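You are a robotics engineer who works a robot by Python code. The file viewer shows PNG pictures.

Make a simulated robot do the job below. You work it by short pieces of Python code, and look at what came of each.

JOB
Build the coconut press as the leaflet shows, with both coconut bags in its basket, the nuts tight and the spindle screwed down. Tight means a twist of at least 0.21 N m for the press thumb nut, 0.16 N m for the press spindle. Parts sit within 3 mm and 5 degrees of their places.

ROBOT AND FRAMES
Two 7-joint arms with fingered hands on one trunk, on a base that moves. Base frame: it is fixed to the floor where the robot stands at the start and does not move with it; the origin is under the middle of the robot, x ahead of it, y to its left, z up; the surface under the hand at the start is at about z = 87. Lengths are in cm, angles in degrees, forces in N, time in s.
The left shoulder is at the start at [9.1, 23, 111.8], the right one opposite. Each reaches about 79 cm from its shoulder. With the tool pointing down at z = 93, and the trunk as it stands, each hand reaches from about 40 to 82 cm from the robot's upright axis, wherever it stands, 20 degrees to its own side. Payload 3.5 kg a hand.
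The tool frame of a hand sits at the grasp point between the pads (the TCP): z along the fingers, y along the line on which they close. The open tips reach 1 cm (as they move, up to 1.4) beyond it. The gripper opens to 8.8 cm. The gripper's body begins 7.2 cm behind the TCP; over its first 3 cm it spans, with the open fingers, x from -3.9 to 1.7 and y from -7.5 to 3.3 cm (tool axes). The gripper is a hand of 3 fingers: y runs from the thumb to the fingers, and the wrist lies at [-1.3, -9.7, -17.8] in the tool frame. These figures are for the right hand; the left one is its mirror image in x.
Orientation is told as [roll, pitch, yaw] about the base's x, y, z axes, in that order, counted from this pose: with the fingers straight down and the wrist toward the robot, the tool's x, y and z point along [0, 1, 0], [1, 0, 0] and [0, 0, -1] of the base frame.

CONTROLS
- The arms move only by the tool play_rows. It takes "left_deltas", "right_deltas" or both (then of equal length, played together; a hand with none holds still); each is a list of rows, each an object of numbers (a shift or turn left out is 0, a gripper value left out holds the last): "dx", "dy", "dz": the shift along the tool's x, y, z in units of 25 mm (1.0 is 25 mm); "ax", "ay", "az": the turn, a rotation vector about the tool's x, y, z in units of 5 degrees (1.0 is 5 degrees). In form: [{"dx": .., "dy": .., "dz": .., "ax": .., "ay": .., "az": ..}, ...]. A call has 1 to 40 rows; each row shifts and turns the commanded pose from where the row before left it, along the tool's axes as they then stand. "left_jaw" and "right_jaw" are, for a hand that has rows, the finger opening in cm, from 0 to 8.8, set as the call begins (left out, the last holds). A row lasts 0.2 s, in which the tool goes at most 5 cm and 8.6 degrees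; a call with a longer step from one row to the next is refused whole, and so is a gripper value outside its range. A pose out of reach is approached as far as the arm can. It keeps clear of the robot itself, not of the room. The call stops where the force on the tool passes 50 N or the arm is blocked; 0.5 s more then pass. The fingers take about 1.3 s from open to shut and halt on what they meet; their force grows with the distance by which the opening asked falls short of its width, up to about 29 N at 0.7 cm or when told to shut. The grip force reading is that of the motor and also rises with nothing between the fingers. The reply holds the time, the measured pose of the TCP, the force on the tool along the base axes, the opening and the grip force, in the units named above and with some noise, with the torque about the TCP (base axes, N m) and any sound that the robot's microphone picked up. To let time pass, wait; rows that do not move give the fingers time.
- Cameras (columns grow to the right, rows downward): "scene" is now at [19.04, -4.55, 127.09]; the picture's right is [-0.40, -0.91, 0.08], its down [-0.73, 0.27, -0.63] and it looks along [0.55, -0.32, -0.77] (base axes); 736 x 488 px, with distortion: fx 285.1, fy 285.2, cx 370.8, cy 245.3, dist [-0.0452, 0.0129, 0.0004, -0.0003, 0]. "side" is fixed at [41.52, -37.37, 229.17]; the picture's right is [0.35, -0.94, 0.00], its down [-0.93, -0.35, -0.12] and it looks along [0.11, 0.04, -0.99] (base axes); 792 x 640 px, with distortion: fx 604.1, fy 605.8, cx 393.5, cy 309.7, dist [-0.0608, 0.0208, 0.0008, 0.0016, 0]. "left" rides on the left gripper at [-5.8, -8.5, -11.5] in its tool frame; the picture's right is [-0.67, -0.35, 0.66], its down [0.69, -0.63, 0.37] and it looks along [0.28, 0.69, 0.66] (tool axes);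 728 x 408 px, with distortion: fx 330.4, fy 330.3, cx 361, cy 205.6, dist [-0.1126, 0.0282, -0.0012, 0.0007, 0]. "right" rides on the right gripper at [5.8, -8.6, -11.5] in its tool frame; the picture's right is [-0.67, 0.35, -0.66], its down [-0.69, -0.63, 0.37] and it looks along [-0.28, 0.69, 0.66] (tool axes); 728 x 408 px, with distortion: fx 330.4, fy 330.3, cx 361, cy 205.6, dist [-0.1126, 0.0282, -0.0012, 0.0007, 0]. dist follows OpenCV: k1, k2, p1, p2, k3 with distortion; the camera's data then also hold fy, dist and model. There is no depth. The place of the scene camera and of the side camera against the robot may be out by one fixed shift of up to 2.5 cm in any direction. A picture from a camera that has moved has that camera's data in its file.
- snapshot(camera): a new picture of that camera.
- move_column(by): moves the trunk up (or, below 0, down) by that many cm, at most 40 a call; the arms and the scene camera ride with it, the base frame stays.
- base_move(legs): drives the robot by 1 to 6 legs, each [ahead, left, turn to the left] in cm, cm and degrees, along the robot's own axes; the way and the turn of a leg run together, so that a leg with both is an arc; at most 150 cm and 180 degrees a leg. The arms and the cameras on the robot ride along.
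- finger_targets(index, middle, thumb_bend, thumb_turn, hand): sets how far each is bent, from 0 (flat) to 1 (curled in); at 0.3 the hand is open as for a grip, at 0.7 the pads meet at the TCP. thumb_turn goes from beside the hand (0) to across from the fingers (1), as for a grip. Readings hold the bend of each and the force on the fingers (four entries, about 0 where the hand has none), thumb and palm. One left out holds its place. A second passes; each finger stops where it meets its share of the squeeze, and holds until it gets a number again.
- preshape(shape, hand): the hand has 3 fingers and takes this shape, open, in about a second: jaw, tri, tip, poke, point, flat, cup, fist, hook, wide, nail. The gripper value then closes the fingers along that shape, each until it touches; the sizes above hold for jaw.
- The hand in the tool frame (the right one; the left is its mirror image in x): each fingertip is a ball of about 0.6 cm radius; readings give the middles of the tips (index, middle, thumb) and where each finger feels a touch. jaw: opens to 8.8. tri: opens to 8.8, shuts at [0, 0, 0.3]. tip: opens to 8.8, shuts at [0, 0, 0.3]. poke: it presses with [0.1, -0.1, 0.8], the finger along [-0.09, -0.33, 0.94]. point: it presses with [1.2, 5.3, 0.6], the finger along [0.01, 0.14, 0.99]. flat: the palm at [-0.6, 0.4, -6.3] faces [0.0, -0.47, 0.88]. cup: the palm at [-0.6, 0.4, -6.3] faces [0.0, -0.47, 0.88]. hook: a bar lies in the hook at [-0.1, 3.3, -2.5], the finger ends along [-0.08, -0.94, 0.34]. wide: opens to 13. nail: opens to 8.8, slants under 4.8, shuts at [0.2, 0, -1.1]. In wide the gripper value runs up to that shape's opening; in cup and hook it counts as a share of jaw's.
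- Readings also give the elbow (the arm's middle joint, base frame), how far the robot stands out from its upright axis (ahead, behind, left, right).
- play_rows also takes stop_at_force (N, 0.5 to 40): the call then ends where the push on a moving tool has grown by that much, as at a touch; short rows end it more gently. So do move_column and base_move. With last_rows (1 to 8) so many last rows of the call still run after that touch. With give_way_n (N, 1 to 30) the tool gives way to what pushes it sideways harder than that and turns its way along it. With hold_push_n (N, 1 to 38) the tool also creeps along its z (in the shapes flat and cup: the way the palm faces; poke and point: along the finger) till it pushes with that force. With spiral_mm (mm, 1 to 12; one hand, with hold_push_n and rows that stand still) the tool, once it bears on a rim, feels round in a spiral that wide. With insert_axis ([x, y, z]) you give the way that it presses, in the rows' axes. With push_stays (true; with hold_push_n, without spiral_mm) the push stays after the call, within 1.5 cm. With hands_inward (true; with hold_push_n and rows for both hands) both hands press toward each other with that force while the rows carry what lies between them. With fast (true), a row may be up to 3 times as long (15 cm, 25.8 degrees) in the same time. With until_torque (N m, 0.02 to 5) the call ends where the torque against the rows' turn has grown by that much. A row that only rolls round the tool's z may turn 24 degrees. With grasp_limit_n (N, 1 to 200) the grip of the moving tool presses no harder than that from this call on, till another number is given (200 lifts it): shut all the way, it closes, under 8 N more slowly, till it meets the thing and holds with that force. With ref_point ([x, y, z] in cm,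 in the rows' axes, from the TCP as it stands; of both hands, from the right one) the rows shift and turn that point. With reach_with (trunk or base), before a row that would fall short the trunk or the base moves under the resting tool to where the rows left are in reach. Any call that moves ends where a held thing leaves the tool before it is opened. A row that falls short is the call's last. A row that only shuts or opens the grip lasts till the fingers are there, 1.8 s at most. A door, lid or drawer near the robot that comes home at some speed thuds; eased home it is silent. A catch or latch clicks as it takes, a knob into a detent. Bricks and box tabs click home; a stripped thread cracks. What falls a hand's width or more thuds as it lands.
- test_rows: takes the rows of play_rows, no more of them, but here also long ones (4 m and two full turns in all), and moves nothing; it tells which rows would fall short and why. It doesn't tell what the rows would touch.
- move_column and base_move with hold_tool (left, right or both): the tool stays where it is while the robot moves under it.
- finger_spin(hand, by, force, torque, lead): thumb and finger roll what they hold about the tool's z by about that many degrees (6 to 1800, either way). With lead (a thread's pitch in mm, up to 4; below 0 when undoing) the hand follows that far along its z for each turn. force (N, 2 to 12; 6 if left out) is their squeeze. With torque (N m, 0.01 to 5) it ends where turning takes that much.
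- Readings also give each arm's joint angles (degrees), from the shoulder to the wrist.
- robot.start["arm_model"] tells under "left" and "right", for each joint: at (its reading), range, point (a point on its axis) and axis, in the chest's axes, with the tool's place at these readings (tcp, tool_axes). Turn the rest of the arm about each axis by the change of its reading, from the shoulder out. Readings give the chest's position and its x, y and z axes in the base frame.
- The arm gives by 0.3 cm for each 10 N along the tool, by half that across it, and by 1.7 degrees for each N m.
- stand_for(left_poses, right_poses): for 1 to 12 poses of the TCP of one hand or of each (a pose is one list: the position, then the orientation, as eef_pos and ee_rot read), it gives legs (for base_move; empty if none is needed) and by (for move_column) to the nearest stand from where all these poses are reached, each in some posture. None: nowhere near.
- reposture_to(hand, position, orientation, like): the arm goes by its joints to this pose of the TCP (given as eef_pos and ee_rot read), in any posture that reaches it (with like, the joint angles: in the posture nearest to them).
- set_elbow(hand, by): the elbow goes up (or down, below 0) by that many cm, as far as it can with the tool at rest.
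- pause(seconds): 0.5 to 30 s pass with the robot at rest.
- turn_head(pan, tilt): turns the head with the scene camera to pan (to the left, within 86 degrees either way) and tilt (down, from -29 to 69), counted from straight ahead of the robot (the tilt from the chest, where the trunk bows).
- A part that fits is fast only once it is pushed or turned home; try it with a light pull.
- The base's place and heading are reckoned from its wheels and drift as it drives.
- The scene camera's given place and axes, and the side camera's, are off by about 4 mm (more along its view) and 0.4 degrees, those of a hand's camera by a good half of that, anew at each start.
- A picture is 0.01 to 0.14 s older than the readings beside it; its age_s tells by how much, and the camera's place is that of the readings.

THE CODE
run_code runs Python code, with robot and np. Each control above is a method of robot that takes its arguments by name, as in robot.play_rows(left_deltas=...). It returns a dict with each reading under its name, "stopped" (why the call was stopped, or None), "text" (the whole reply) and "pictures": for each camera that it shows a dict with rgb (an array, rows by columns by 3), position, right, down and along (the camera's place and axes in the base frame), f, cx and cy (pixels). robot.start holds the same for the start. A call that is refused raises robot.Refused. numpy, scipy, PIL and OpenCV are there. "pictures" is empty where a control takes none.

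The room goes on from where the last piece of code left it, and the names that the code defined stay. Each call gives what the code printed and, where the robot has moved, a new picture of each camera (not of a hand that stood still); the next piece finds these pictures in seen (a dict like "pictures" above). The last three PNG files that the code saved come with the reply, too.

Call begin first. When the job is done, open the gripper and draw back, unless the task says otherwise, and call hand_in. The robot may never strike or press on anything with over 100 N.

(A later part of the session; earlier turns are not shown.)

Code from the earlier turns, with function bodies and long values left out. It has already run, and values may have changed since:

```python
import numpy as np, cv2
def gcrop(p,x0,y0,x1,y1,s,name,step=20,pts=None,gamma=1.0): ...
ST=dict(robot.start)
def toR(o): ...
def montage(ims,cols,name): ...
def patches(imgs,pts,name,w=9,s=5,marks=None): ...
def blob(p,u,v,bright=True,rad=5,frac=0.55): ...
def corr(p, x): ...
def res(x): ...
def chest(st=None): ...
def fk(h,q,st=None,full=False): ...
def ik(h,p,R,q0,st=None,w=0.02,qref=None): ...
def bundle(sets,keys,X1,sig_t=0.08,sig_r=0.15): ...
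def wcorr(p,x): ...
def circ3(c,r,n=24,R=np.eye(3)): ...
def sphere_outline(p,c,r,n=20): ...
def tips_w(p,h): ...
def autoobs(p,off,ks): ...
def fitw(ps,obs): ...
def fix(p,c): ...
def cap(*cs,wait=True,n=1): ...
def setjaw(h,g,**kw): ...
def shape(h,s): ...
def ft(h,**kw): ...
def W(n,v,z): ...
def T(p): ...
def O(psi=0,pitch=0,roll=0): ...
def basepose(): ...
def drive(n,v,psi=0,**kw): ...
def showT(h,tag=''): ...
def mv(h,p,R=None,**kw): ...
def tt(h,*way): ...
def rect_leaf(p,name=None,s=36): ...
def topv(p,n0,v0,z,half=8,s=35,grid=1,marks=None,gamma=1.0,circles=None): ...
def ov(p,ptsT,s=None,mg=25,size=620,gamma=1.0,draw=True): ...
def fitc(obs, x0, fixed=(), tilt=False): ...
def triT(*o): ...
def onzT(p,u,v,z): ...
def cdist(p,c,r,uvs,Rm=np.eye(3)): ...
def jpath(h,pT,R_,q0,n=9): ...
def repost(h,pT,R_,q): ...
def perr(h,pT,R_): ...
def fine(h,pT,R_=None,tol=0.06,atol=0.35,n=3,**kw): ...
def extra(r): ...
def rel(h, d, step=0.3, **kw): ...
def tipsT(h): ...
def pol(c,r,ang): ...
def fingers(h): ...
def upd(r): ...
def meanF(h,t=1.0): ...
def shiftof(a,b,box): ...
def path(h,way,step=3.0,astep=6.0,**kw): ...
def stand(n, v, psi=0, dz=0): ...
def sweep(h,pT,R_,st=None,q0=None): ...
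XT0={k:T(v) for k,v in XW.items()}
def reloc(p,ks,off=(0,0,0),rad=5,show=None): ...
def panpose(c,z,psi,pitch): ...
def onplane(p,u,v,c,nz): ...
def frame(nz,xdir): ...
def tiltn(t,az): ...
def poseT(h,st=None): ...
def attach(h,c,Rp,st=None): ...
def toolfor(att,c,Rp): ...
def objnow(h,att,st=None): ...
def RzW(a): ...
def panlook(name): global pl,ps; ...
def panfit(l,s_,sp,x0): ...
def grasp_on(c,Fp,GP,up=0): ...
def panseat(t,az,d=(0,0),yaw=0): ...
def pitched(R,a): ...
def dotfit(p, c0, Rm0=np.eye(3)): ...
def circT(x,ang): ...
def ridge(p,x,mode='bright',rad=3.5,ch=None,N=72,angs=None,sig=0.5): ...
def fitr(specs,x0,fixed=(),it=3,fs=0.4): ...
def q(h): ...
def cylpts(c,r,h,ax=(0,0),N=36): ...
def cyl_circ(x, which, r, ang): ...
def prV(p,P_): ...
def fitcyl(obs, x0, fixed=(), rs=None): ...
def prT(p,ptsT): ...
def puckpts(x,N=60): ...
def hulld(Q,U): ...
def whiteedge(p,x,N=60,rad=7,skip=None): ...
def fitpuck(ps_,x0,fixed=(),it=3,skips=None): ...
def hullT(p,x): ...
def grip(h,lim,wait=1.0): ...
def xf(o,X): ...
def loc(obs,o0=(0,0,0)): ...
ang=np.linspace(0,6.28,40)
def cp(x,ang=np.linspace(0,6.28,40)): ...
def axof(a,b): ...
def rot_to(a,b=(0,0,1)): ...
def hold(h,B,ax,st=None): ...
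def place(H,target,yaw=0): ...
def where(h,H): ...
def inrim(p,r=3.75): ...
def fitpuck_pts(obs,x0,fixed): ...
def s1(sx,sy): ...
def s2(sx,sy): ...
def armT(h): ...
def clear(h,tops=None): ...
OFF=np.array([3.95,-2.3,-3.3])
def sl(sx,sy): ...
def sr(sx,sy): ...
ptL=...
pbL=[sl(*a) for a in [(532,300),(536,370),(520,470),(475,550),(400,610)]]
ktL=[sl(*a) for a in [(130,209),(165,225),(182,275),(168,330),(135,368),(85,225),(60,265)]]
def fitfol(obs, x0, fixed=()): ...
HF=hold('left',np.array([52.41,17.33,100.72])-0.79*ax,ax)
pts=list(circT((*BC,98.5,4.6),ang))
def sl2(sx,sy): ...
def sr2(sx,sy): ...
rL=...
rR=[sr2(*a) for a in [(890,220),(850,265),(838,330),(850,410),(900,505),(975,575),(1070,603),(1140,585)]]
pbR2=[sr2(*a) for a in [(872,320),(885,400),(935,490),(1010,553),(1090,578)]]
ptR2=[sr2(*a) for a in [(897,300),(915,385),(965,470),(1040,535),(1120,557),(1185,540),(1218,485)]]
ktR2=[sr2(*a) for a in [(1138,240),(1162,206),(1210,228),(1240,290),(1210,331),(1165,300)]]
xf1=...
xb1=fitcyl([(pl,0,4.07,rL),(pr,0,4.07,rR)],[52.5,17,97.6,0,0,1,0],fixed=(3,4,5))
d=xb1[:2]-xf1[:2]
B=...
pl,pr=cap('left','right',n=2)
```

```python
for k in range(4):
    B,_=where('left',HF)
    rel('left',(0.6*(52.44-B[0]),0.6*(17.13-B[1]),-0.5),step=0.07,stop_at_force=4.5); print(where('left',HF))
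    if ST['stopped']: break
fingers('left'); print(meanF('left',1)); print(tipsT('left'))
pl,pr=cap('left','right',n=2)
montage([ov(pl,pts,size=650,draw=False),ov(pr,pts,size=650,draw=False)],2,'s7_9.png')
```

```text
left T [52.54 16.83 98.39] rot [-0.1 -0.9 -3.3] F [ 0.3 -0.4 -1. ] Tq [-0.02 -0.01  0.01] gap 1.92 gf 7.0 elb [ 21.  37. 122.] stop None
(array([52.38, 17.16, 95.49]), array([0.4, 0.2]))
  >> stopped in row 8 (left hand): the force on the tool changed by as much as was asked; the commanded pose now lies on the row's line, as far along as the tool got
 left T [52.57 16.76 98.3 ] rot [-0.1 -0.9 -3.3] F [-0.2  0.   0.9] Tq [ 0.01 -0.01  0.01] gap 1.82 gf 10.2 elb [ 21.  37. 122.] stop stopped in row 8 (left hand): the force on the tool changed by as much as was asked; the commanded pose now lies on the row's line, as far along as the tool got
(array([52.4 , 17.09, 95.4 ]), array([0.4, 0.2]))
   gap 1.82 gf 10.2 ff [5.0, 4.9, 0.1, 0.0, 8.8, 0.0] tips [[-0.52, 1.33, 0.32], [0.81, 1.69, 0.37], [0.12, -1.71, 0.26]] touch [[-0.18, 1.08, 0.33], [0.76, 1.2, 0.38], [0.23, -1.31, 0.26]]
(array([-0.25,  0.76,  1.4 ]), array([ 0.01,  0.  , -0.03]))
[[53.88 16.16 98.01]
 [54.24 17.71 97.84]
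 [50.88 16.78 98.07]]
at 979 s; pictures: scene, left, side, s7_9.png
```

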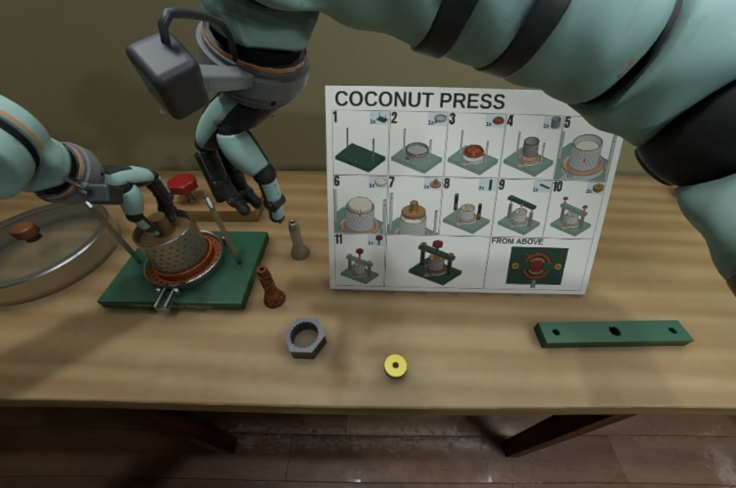

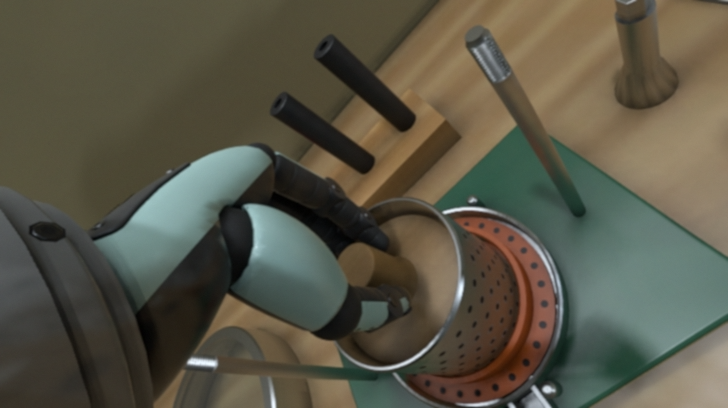

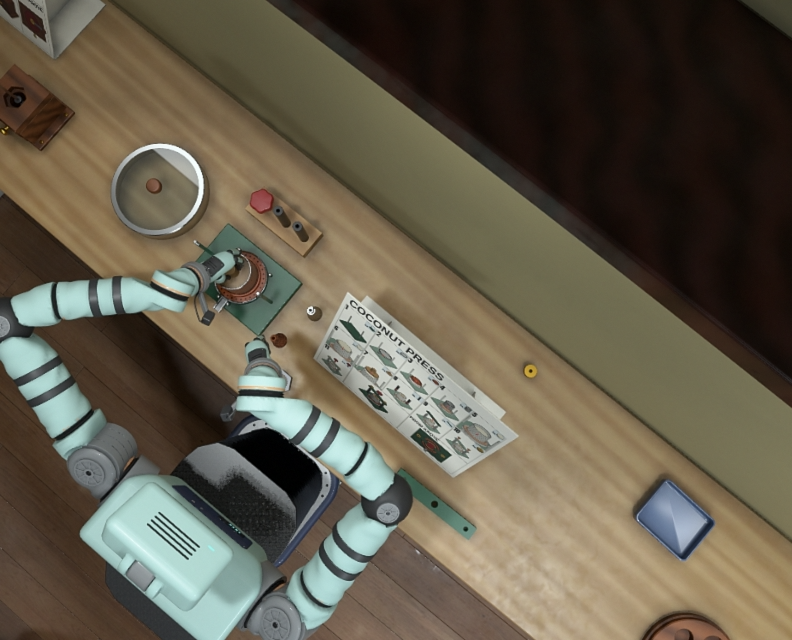

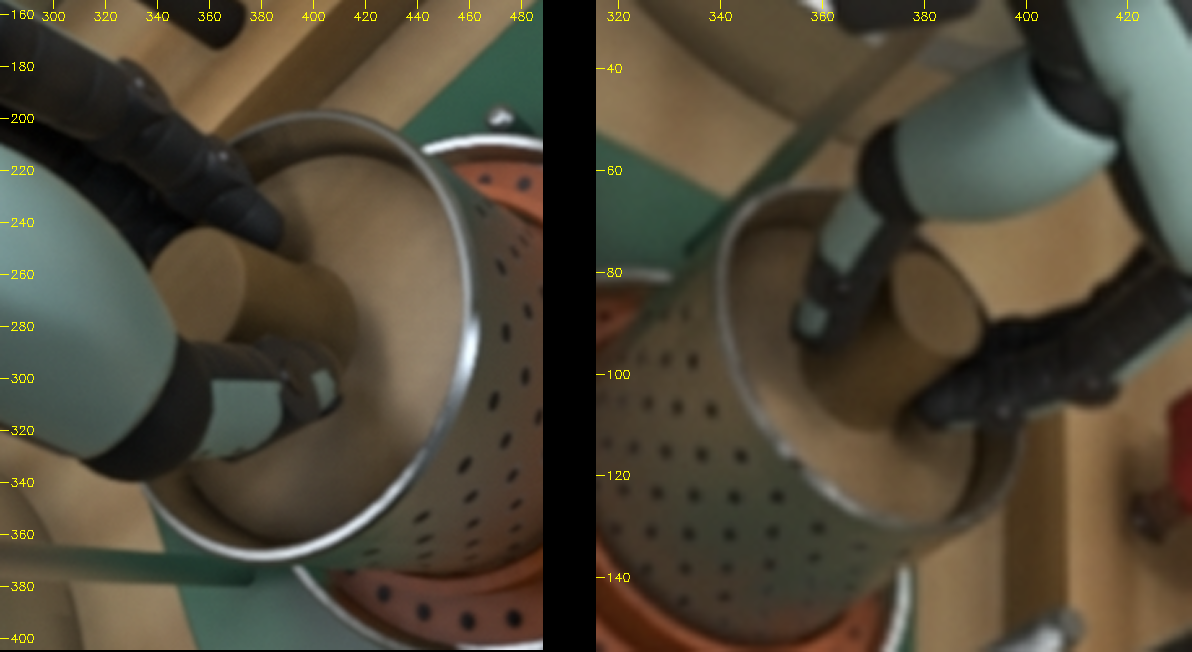

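```python
setjaw('left',3.6); upd(robot.pause(seconds=0.6)); fingers('left')
rel('left',(0,0,3),step=0.4); fingers('left')
path('left',[((50,20.5,108),O(-10,-5))],step=1.2)
pl,pr=cap('left','right',n=3)
montage([ov(pl,pts,size=750,draw=False),ov(pr,pts,size=750,draw=False)],2,'s7_10.png')
```

```text
gap 3.49 gf 0.1 ff [0.1, 0.0, 0.0, 0.0, 0.0, 0.0] tips [[-0.5, 2.42, 0.24], [0.96, 2.39, 0.38], [0.0, -2.35, 0.3]] touch None
 left T [ 52.56  16.77 101.1 ] rot [-0.1 -0.9 -3.3] F [ 0.9 -0.5  0.2] Tq [-0.03 -0.01  0.  ] gap 3.49 gf 0.2 elb [ 20.  37. 123.] stop None
   gap 3.49 gf 0.2 ff [0.1, 0.0, 0.0, 0.1, 0.0, 0.0] tips [[-0.5, 2.42, 0.24], [0.96, 2.39, 0.38], [0.0, -2.35, 0.3]] touch None
 left T [ 50.06  20.3  108.1 ] rot [  0.1  -5.1 -10.1] F [-0.1 -0.9 -0.3] Tq [0.02 0.05 0.  ] gap 3.49 gf 0.0 elb [ 15.  39. 121.] stop None
at 986 s; pictures: scene, left, side, s7_10.png
```

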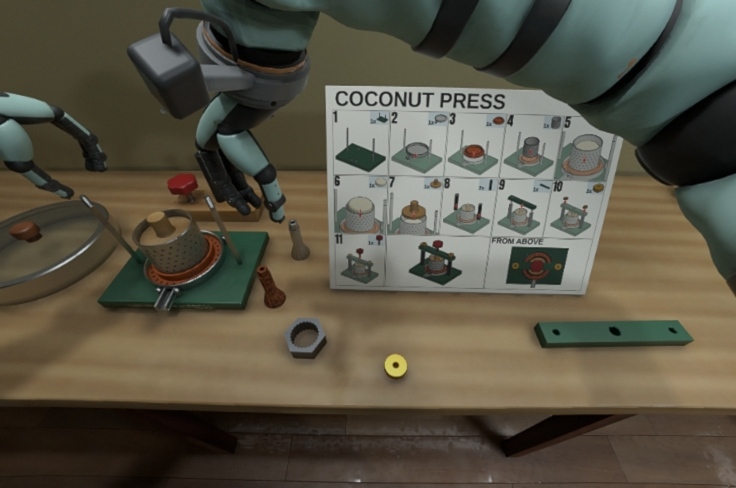

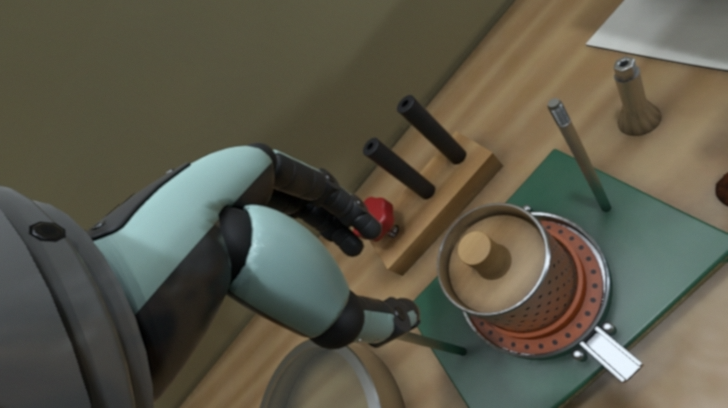

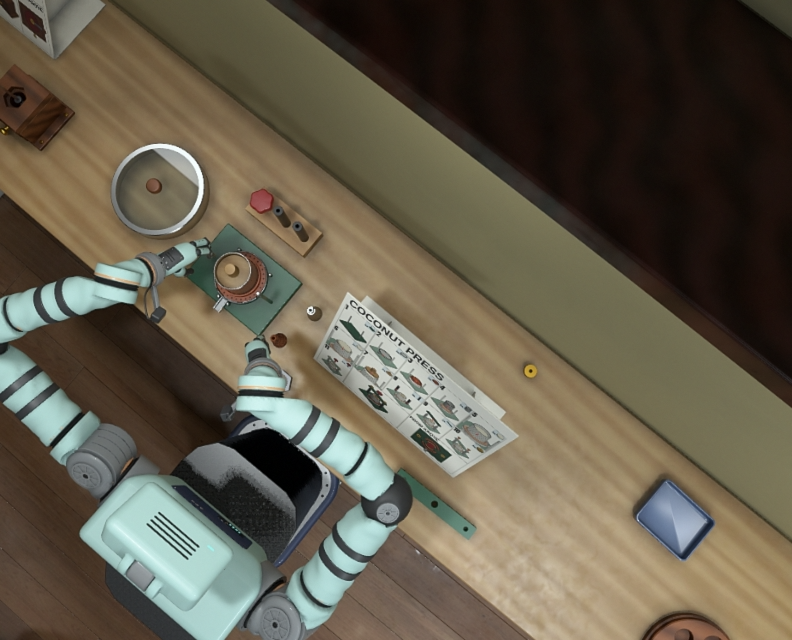

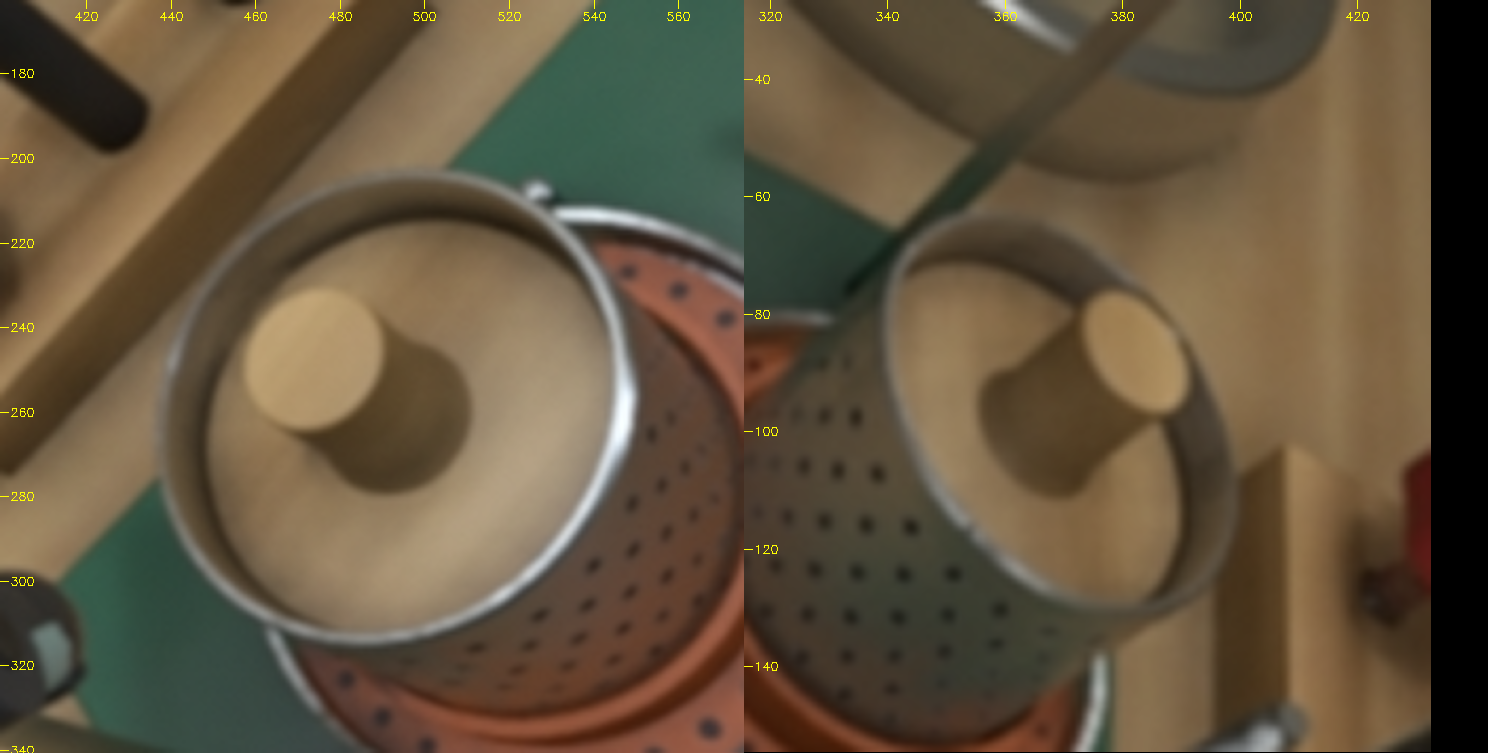

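```python
def sl(sx,sy): return (420+(sx-86)/4.23,180+(sy-73)/4.23)
def sr(sx,sy): return (320+(sx-770)/5.875,40+(sy-79)/5.875)
ptL=[sl(*a) for a in [(440,219),(370,229),(310,258),(225,370),(207,450),(222,535),(265,595),(510,232),(570,268)]]
ktL=[sl(*a) for a in [(320,288),(365,305),(385,350),(365,405),(305,431),(260,412),(245,370),(268,312)]]
ptR=[sr(*a) for a in [(915,272),(965,261),(1020,273),(1070,302),(1175,460),(1183,520),(1165,580)]]
ktR=[sr(*a) for a in [(1083,322),(1110,292),(1160,315),(1190,378),(1160,414),(1110,385)]]
xf1=fitfol([(pl,'t',ptL),(pl,'k',ktL),(pr,'t',ptR),(pr,'k',ktR)],[52.5,17.1,96.2,0,0,0.79,3.79,3.28,1.16],fixed=(5,6,7,8))
rL=[sl(*a) for a in [(420,173),(520,200),(590,270),(620,360),(590,490),(510,590),(370,638),(260,615),(185,540),(163,430),(200,300),(300,205)]]
rR=[sr(*a) for a in [(900,270),(888,340),(905,420),(950,510),(1020,575),(1110,607),(1200,570),(1234,480),(1190,345),(1090,255),(980,217)]]
xb1=fitcyl([(pl,0,4.07,rL),(pr,0,4.07,rR)],[52.5,17,97.6,0,0,1,0],fixed=(3,4,5))
o=loc([(pl,'sp1',370,146),(pl,'sp2',406,104),(pl,'postR',554,104),(pl,'silver',625,66),(pr,'brown',296,235),(pr,'postR',408,150)],OFF)
o1,_=reloc(pl,['sp1','sp2','postR','silver','pinFR','pinFL','pinBR'],o); o2,_=reloc(pr,['brown','pinFR','pinFL','postR'],o)
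A=gcrop(pl,340,70,520,230,6,'s8_1.png')
```

```text
fol [52.59 17.35 95.98 -1.12 -0.13  0.79  3.79  3.28  1.16] 0.69
cyl [52.66 17.32 97.14  0.    0.    1.    0.04] rms 0.6
loc [ 3.87 -2.11 -3.04] [0.4 1.1 1.8 2.9 2.3 1.9]
reloc [ 3.98 -2.09 -3.21] {'sp1': np.float64(0.3), 'sp2': np.float64(0.3), 'postR': np.float64(3.1), 'silver': np.float64(0.2), 'pinFR': np.float64(0.4), 'pinFL': np.float64(0.4), 'pinBR': np.float64(0.3)}
reloc [ 3.91 -2.23 -3.14] {'brown': np.float64(1.4), 'pinFR': np.float64(3.8), 'pinFL': np.float64(0.8), 'postR': np.float64(6.5)}
at 986 s; pictures: s8_1.png
```

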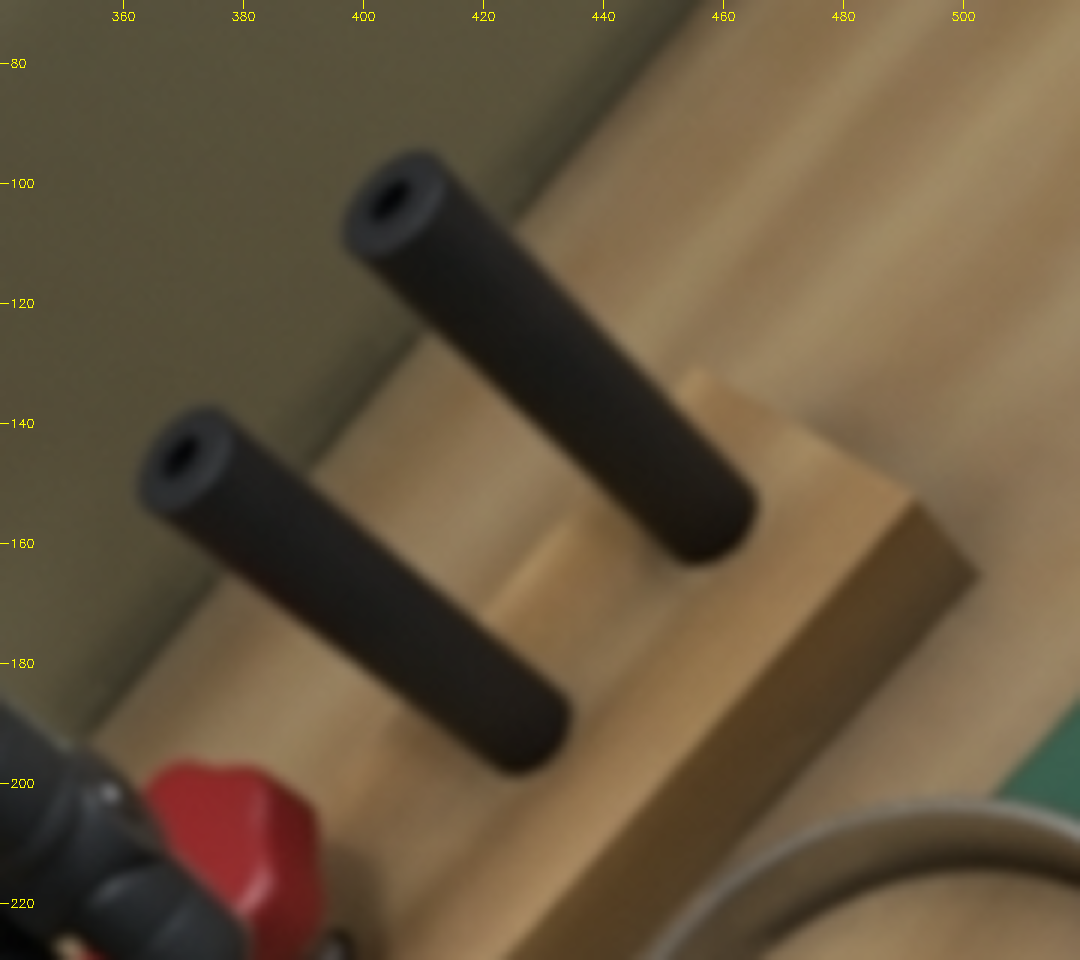

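```python
OFF=np.array([3.98,-2.1,-3.2]); XT={k:xf(OFF,v) for k,v in XT0.items()}; print({k:np.round(v,2) for k,v in XT.items()})
s2=XT['sp2']
setjaw('left',4.0)
w=[((60,16,109),O(-20)),((s2[0]-2.5,s2[1]+2,105),O(-20))]
print(tt('left',*w,((s2[0],s2[1],98.5),O(-20)),((s2[0],s2[1],116),O(-20)),((52,8,116),O(-25)),((52,8,99),O(-25))))
path('left',w,step=2); clear('left')
S1=cap('left',n=3)
fine('left',(s2[0],s2[1]-0.1,102.6),O(-20))
S2=cap('left',n=3)
pts=list(circT((s2[0],s2[1],100.4,0.95),ang[::2]))+list(circT((s2[0],s2[1],90,0.95),ang[::2]))
montage([ov(S1,pts,size=750),ov(S2,pts,size=750)],2,'s8_2.png')
```

```text
{'pinBR': array([56.83, 11.82, 90.39]), 'pinBL': array([57.4 , 21.35, 90.35]), 'pinFR': array([45.71, 15.82, 90.41]), 'pinFL': array([45.87, 18.68, 90.4 ]), 'postR': array([ 51.87,   8.06, 103.25]), 'postL': array([ 52.91,  25.72, 103.23]), 'sp1': array([ 68.95,  16.2 , 100.38]), 'sp2': array([ 68.59,  10.67, 100.4 ]), 'brown': array([45.75,  1.53, 94.63]), 'silver': array([55.6 , -1.5 , 94.58])}
every row is in reach
 left T [ 66.19  12.71 104.89] rot [  0.3   0.1 -20.3] F [ 0.3 -0.6 -0.6] Tq [-0.    0.01  0.03] gap 3.83 gf 0.0 elb [ 31.  29. 123.] stop None
  axis dist {'postR': 19.2, 'postL': 19.3, 'sp1': 20.0, 'sp2': 20.6} elbow [ 31.   29.2 123.2] wrist [ 57.2  17.5 122.8]
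 left T [ 68.57  10.61 102.6 ] rot [ -0.1   0.  -19.8] F [ 0.3 -0.1 -0.4] Tq [ 0.03 -0.    0.01] gap 3.83 gf 0.1 elb [ 33.  26. 122.] stop None
at 992 s; pictures: scene, left, side, s8_2.png
```

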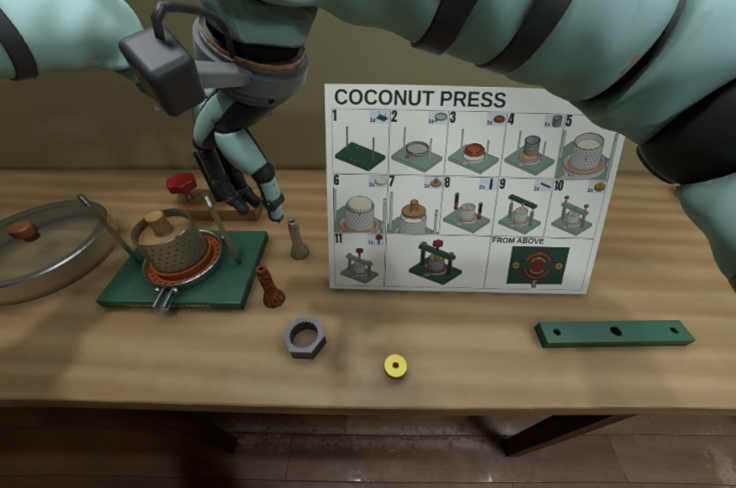

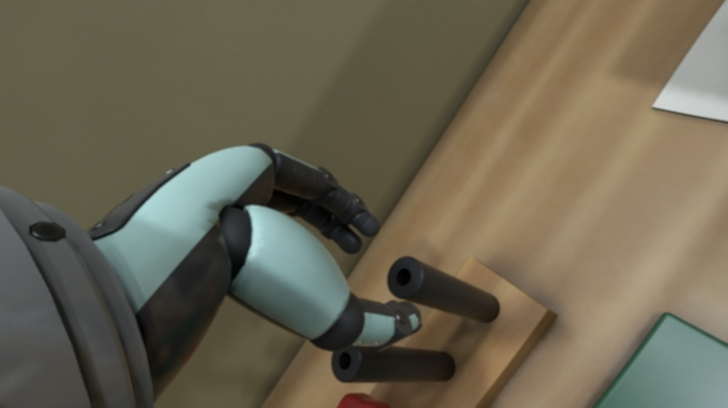

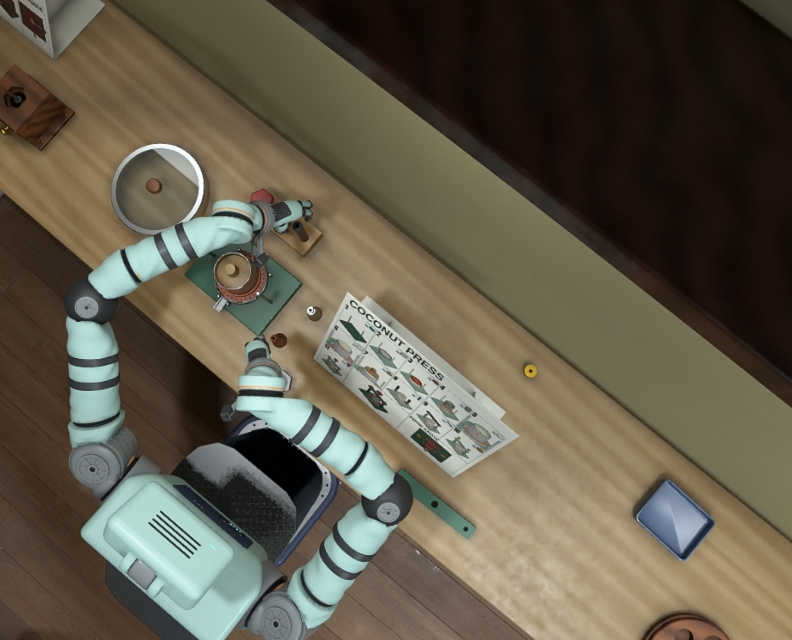

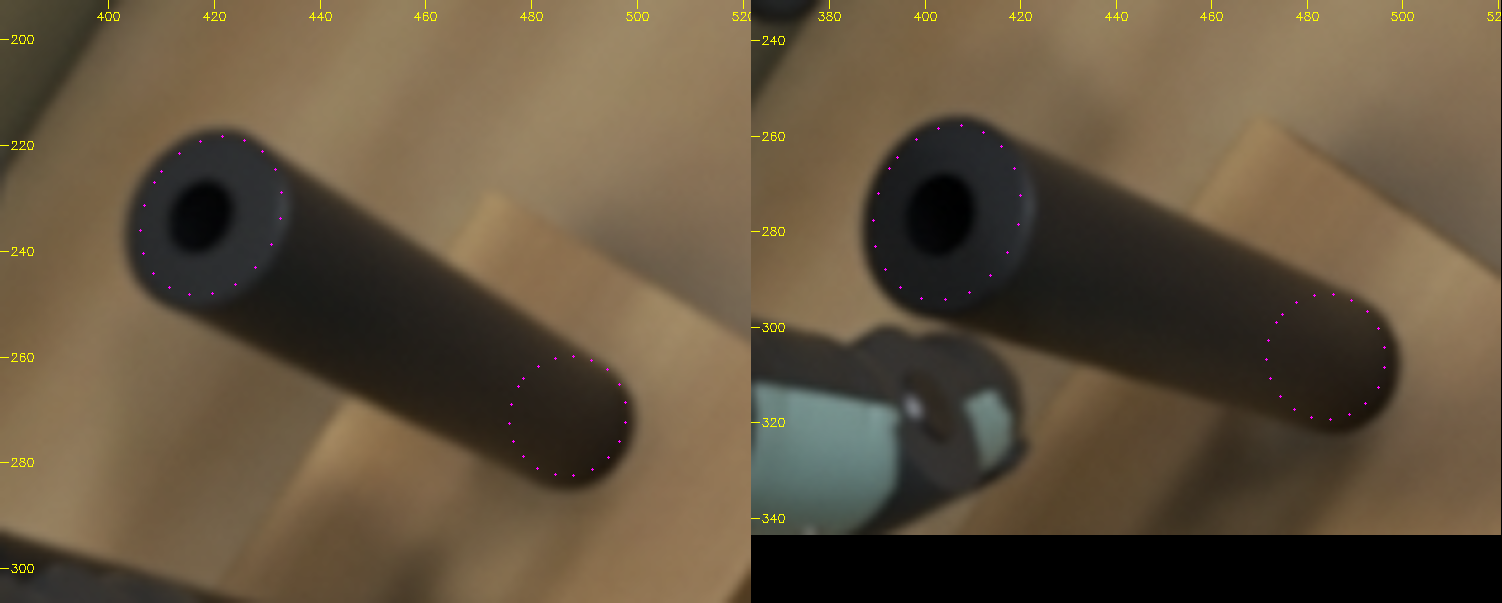

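```python
g=np.array([s2[0]+0.02,s2[1]-0.05])
setjaw('left',4.2)
path('left',[((*g,98.9),O(-20))],step=0.3,stop_at_force=5)
fine('left',(*g,98.8),O(-20)); print(tipsT('left'))
grip('left',14)
G1=cap('left',n=2)
rel('left',(0,0,1.0),step=0.1,stop_at_force=6); fingers('left')
G2=cap('left',n=2)
if ST['stopped'] is None:
    rel('left',(0,0,3.5),step=0.15,stop_at_force=6); fingers('left')
G3=cap('left',n=2)
pts=list(circT((s2[0],s2[1],100.4,2),ang[::2]))+list(circT((s2[0],s2[1],88,2),ang[::2]))
montage([ov(G,pts,size=600,draw=False,gamma=0.7) for G in (G1,G2,G3)],3,'s8_3.png')
```

```text
left T [68.54 10.72 98.86] rot [  0.4  -0.1 -20.3] F [-0.  -0.2  0. ] Tq [0.02 0.03 0.01] gap 4.09 gf 0.1 elb [ 33.  27. 121.] stop None
 left T [68.73 10.49 98.73] rot [  0.1   0.1 -20.4] F [ 0.3 -0.   0.3] Tq [ 0.03 -0.01  0.01] gap 4.09 gf 0.1 elb [ 33.  27. 121.] stop None
[[70.88  9.09 98.34]
 [71.58 10.4  98.39]
 [66.21 11.46 98.42]]
 left T [68.72 10.5  98.72] rot [  0.    0.1 -20.4] F [-0.6 -0.4 -0.9] Tq [-0.04  0.03  0.01] gap 1.23 gf 13.0 elb [ 33.  27. 121.] stop None
   gap 1.23 gf 13.0 ff [8.2, 3.1, 0.0, 0.0, 11.1, 0.0] tips [[-0.53, 1.17, 0.44], [0.9, 1.02, 0.37], [-0.04, -1.63, 0.13]] touch [[-0.44, 0.9, 0.35], [0.62, 0.67, 0.35], [0.08, -1.25, 0.07]]
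 left T [68.69 10.62 99.52] rot [  0.1   0.1 -20.4] F [ 0.9  0.3 -0.6] Tq [-0.02  0.03  0.02] gap 1.22 gf 14.1 elb [ 33.  27. 121.] stop None
   gap 1.22 gf 14.1 ff [9.8, 5.3, 0.0, 0.0, 13.2, 0.0] tips [[-0.53, 1.17, 0.44], [0.89, 0.98, 0.24], [-0.04, -1.63, 0.13]] touch [[-0.43, 0.94, 0.4], [0.59, 0.73, 0.33], [0.05, -1.33, 0.15]]
 left T [ 68.69  10.63 103.38] rot [  0.1   0.1 -20.4] F [-0.5 -0.5 -0.3] Tq [0.   0.   0.03] gap 1.27 gf 13.8 elb [ 33.  26. 122.] stop None
   gap 1.27 gf 13.8 ff [9.7, 4.5, 0.0, 0.1, 12.7, 0.0] tips [[-0.53, 1.17, 0.44], [0.89, 0.98, 0.24], [0.1, -1.53, 0.24]] touch [[-0.46, 0.85, 0.4], [0.64, 0.67, 0.37], [0.17, -1.19, 0.25]]
at 1009 s; pictures: scene, left, side, s8_3.png
```

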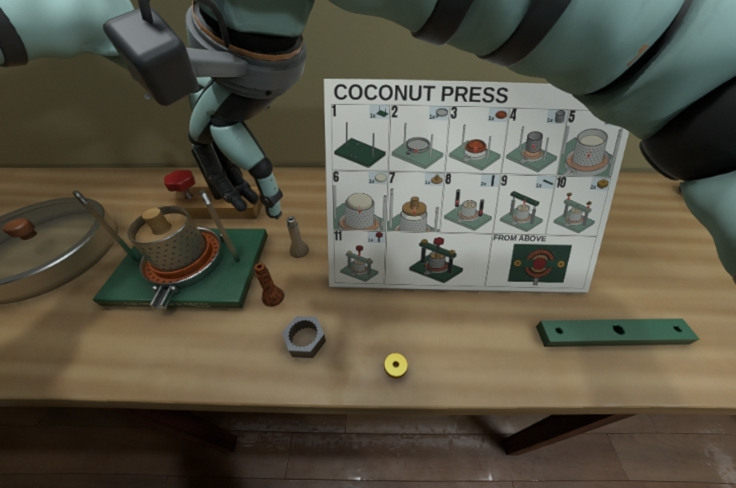

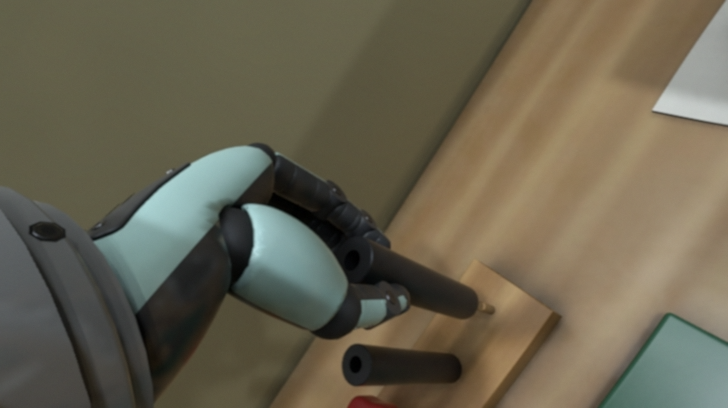

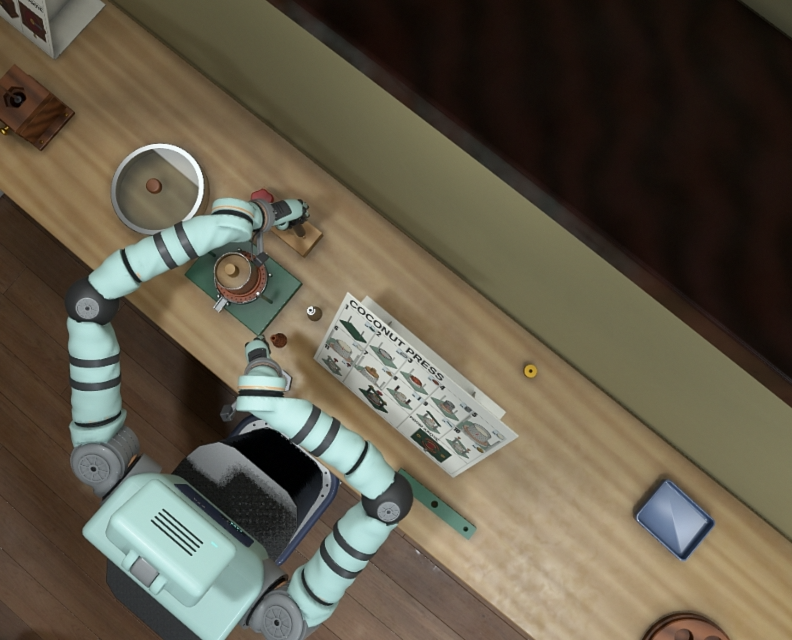

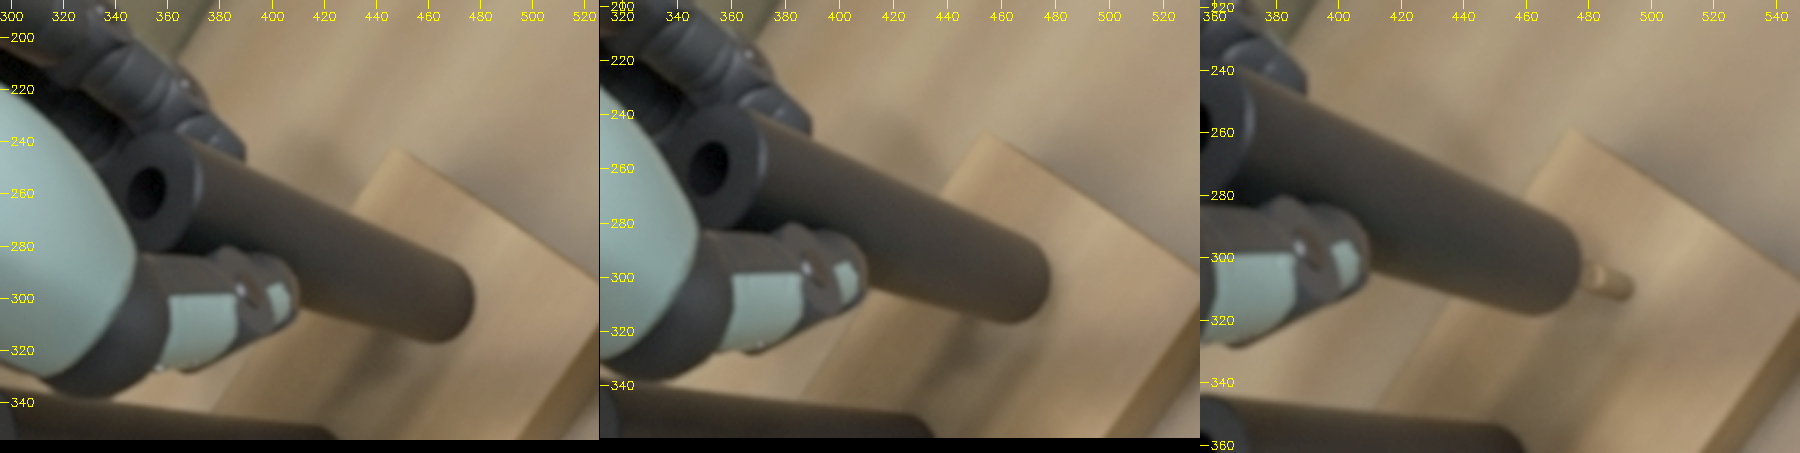

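```python
rel('left',(0,0,3),step=0.25,stop_at_force=5)
pR=XT['postR']; pL=XT['postL']
w=[((68,10.6,115.5),O(-20)),((pR[0],pR[1],115.5),O(-22))]
print(tt('left',*w))
wr=[((44,-6,108),O(62,14))]
print(tt('right',*wr))
path('right',wr,step=2); print(q('right'))
path('left',w[:1],step=1.5)
print(tt('left',w[1]))
```

```text
left T [ 68.78  10.53 106.32] rot [  0.    0.1 -20.4] F [ 0.3 -1.   0.1] Tq [ 0.01  0.03 -0.03] gap 1.12 gf 13.5 elb [ 33.  26. 123.] stop None
every row is in reach
every row is in reach
 right T [ 43.85  -6.2  107.96] rot [ 0.1 14.  62.3] F [ 0.1  0.1 -1. ] Tq [0.03 0.02 0.02] gap 2.91 gf 0.0 elb [ 36. -38. 118.] stop None
[ 112.   32.  -57.   90.  128. -105.   54.]
 left T [ 67.8   10.76 115.6 ] rot [ -0.1   0.1 -19.8] F [-0.2  0.3 -0.4] Tq [-0.01 -0.   -0.02] gap 1.24 gf 14.1 elb [ 32.  24. 127.] stop None
every row is in reach
at 1016 s; pictures: scene, right, left, side
```

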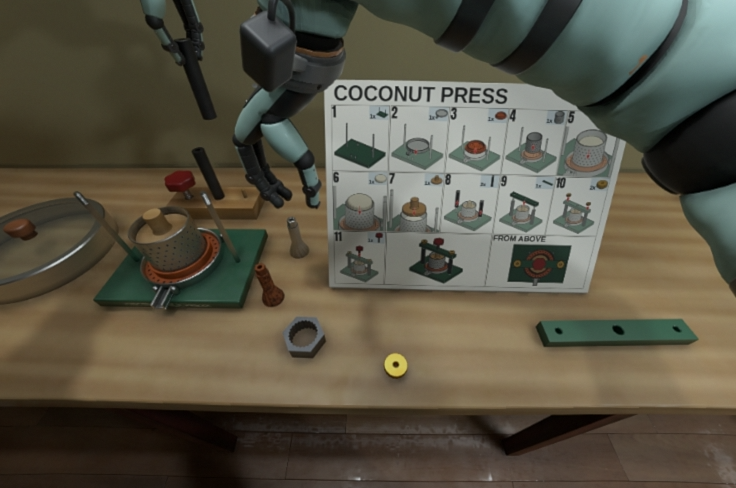

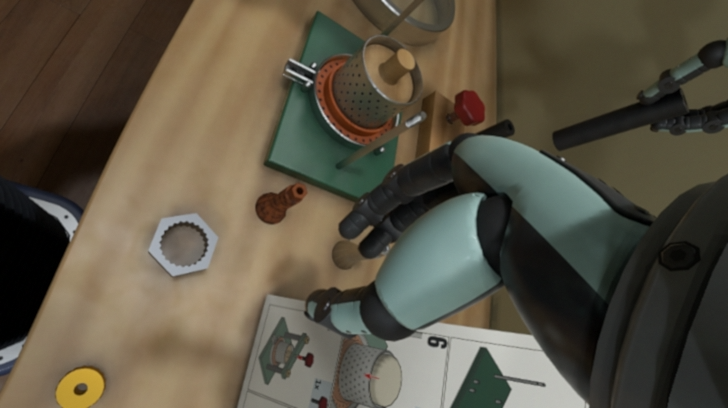

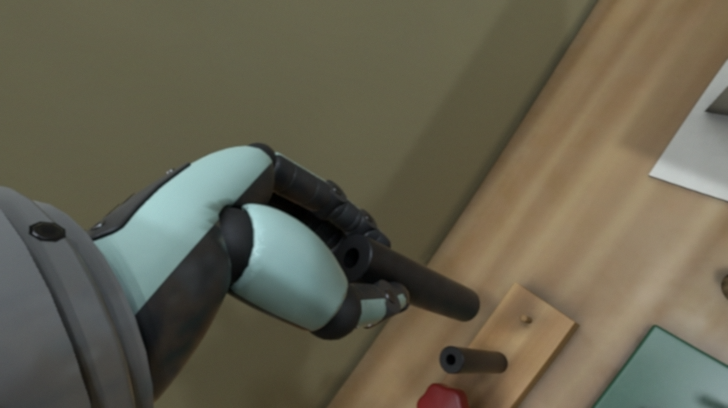

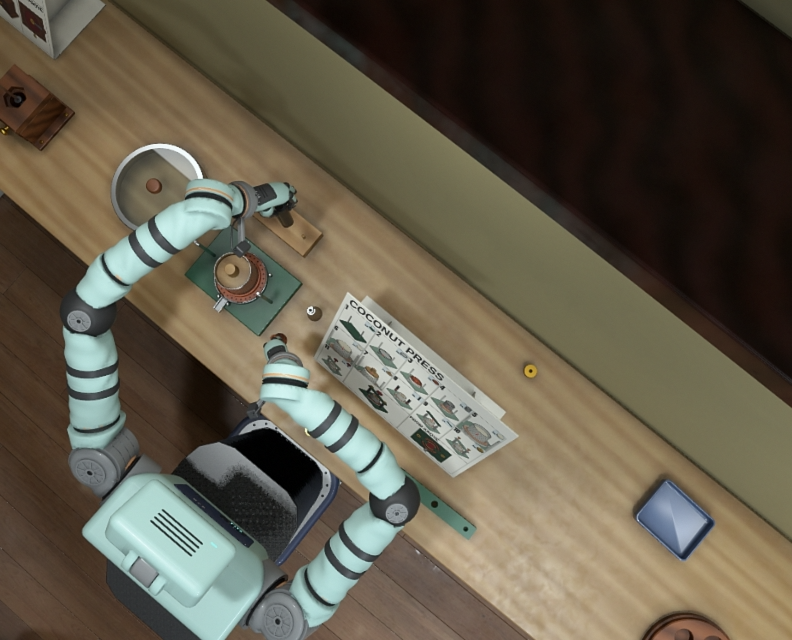

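```python
path('left',[((pR[0],pR[1],115.5),O(-22))],step=1.2)
fine('left',(pR[0],pR[1],114.2),O(-22))
pl,pr=cap('left','right',n=3)
A=gcrop(pl,330,220,540,360,6,'s8_4l.png',gamma=0.7); B=gcrop(pr,380,10,640,160,5,'s8_4r.png',gamma=0.7)
print(T(pl['position']),T(pr['position']))
```

```text
left T [ 51.74   7.93 115.26] rot [  0.   -0.3 -22.1] F [-0.1  0.8 -1.3] Tq [-0.03  0.   -0.02] gap 1.22 gf 14.0 elb [ 22.  33. 128.] stop None
 left T [ 51.86   8.15 114.41] rot [  0.1   0.2 -22.4] F [ 0.8  0.9 -0.5] Tq [-0.03 -0.01 -0.03] gap 1.26 gf 13.8 elb [ 23.  33. 128.] stop None
[ 41.75   6.09 125.77] [ 36.33  -8.42 120.9 ]
at 1022 s; pictures: scene, left, side, s8_4l.png, s8_4r.png
```

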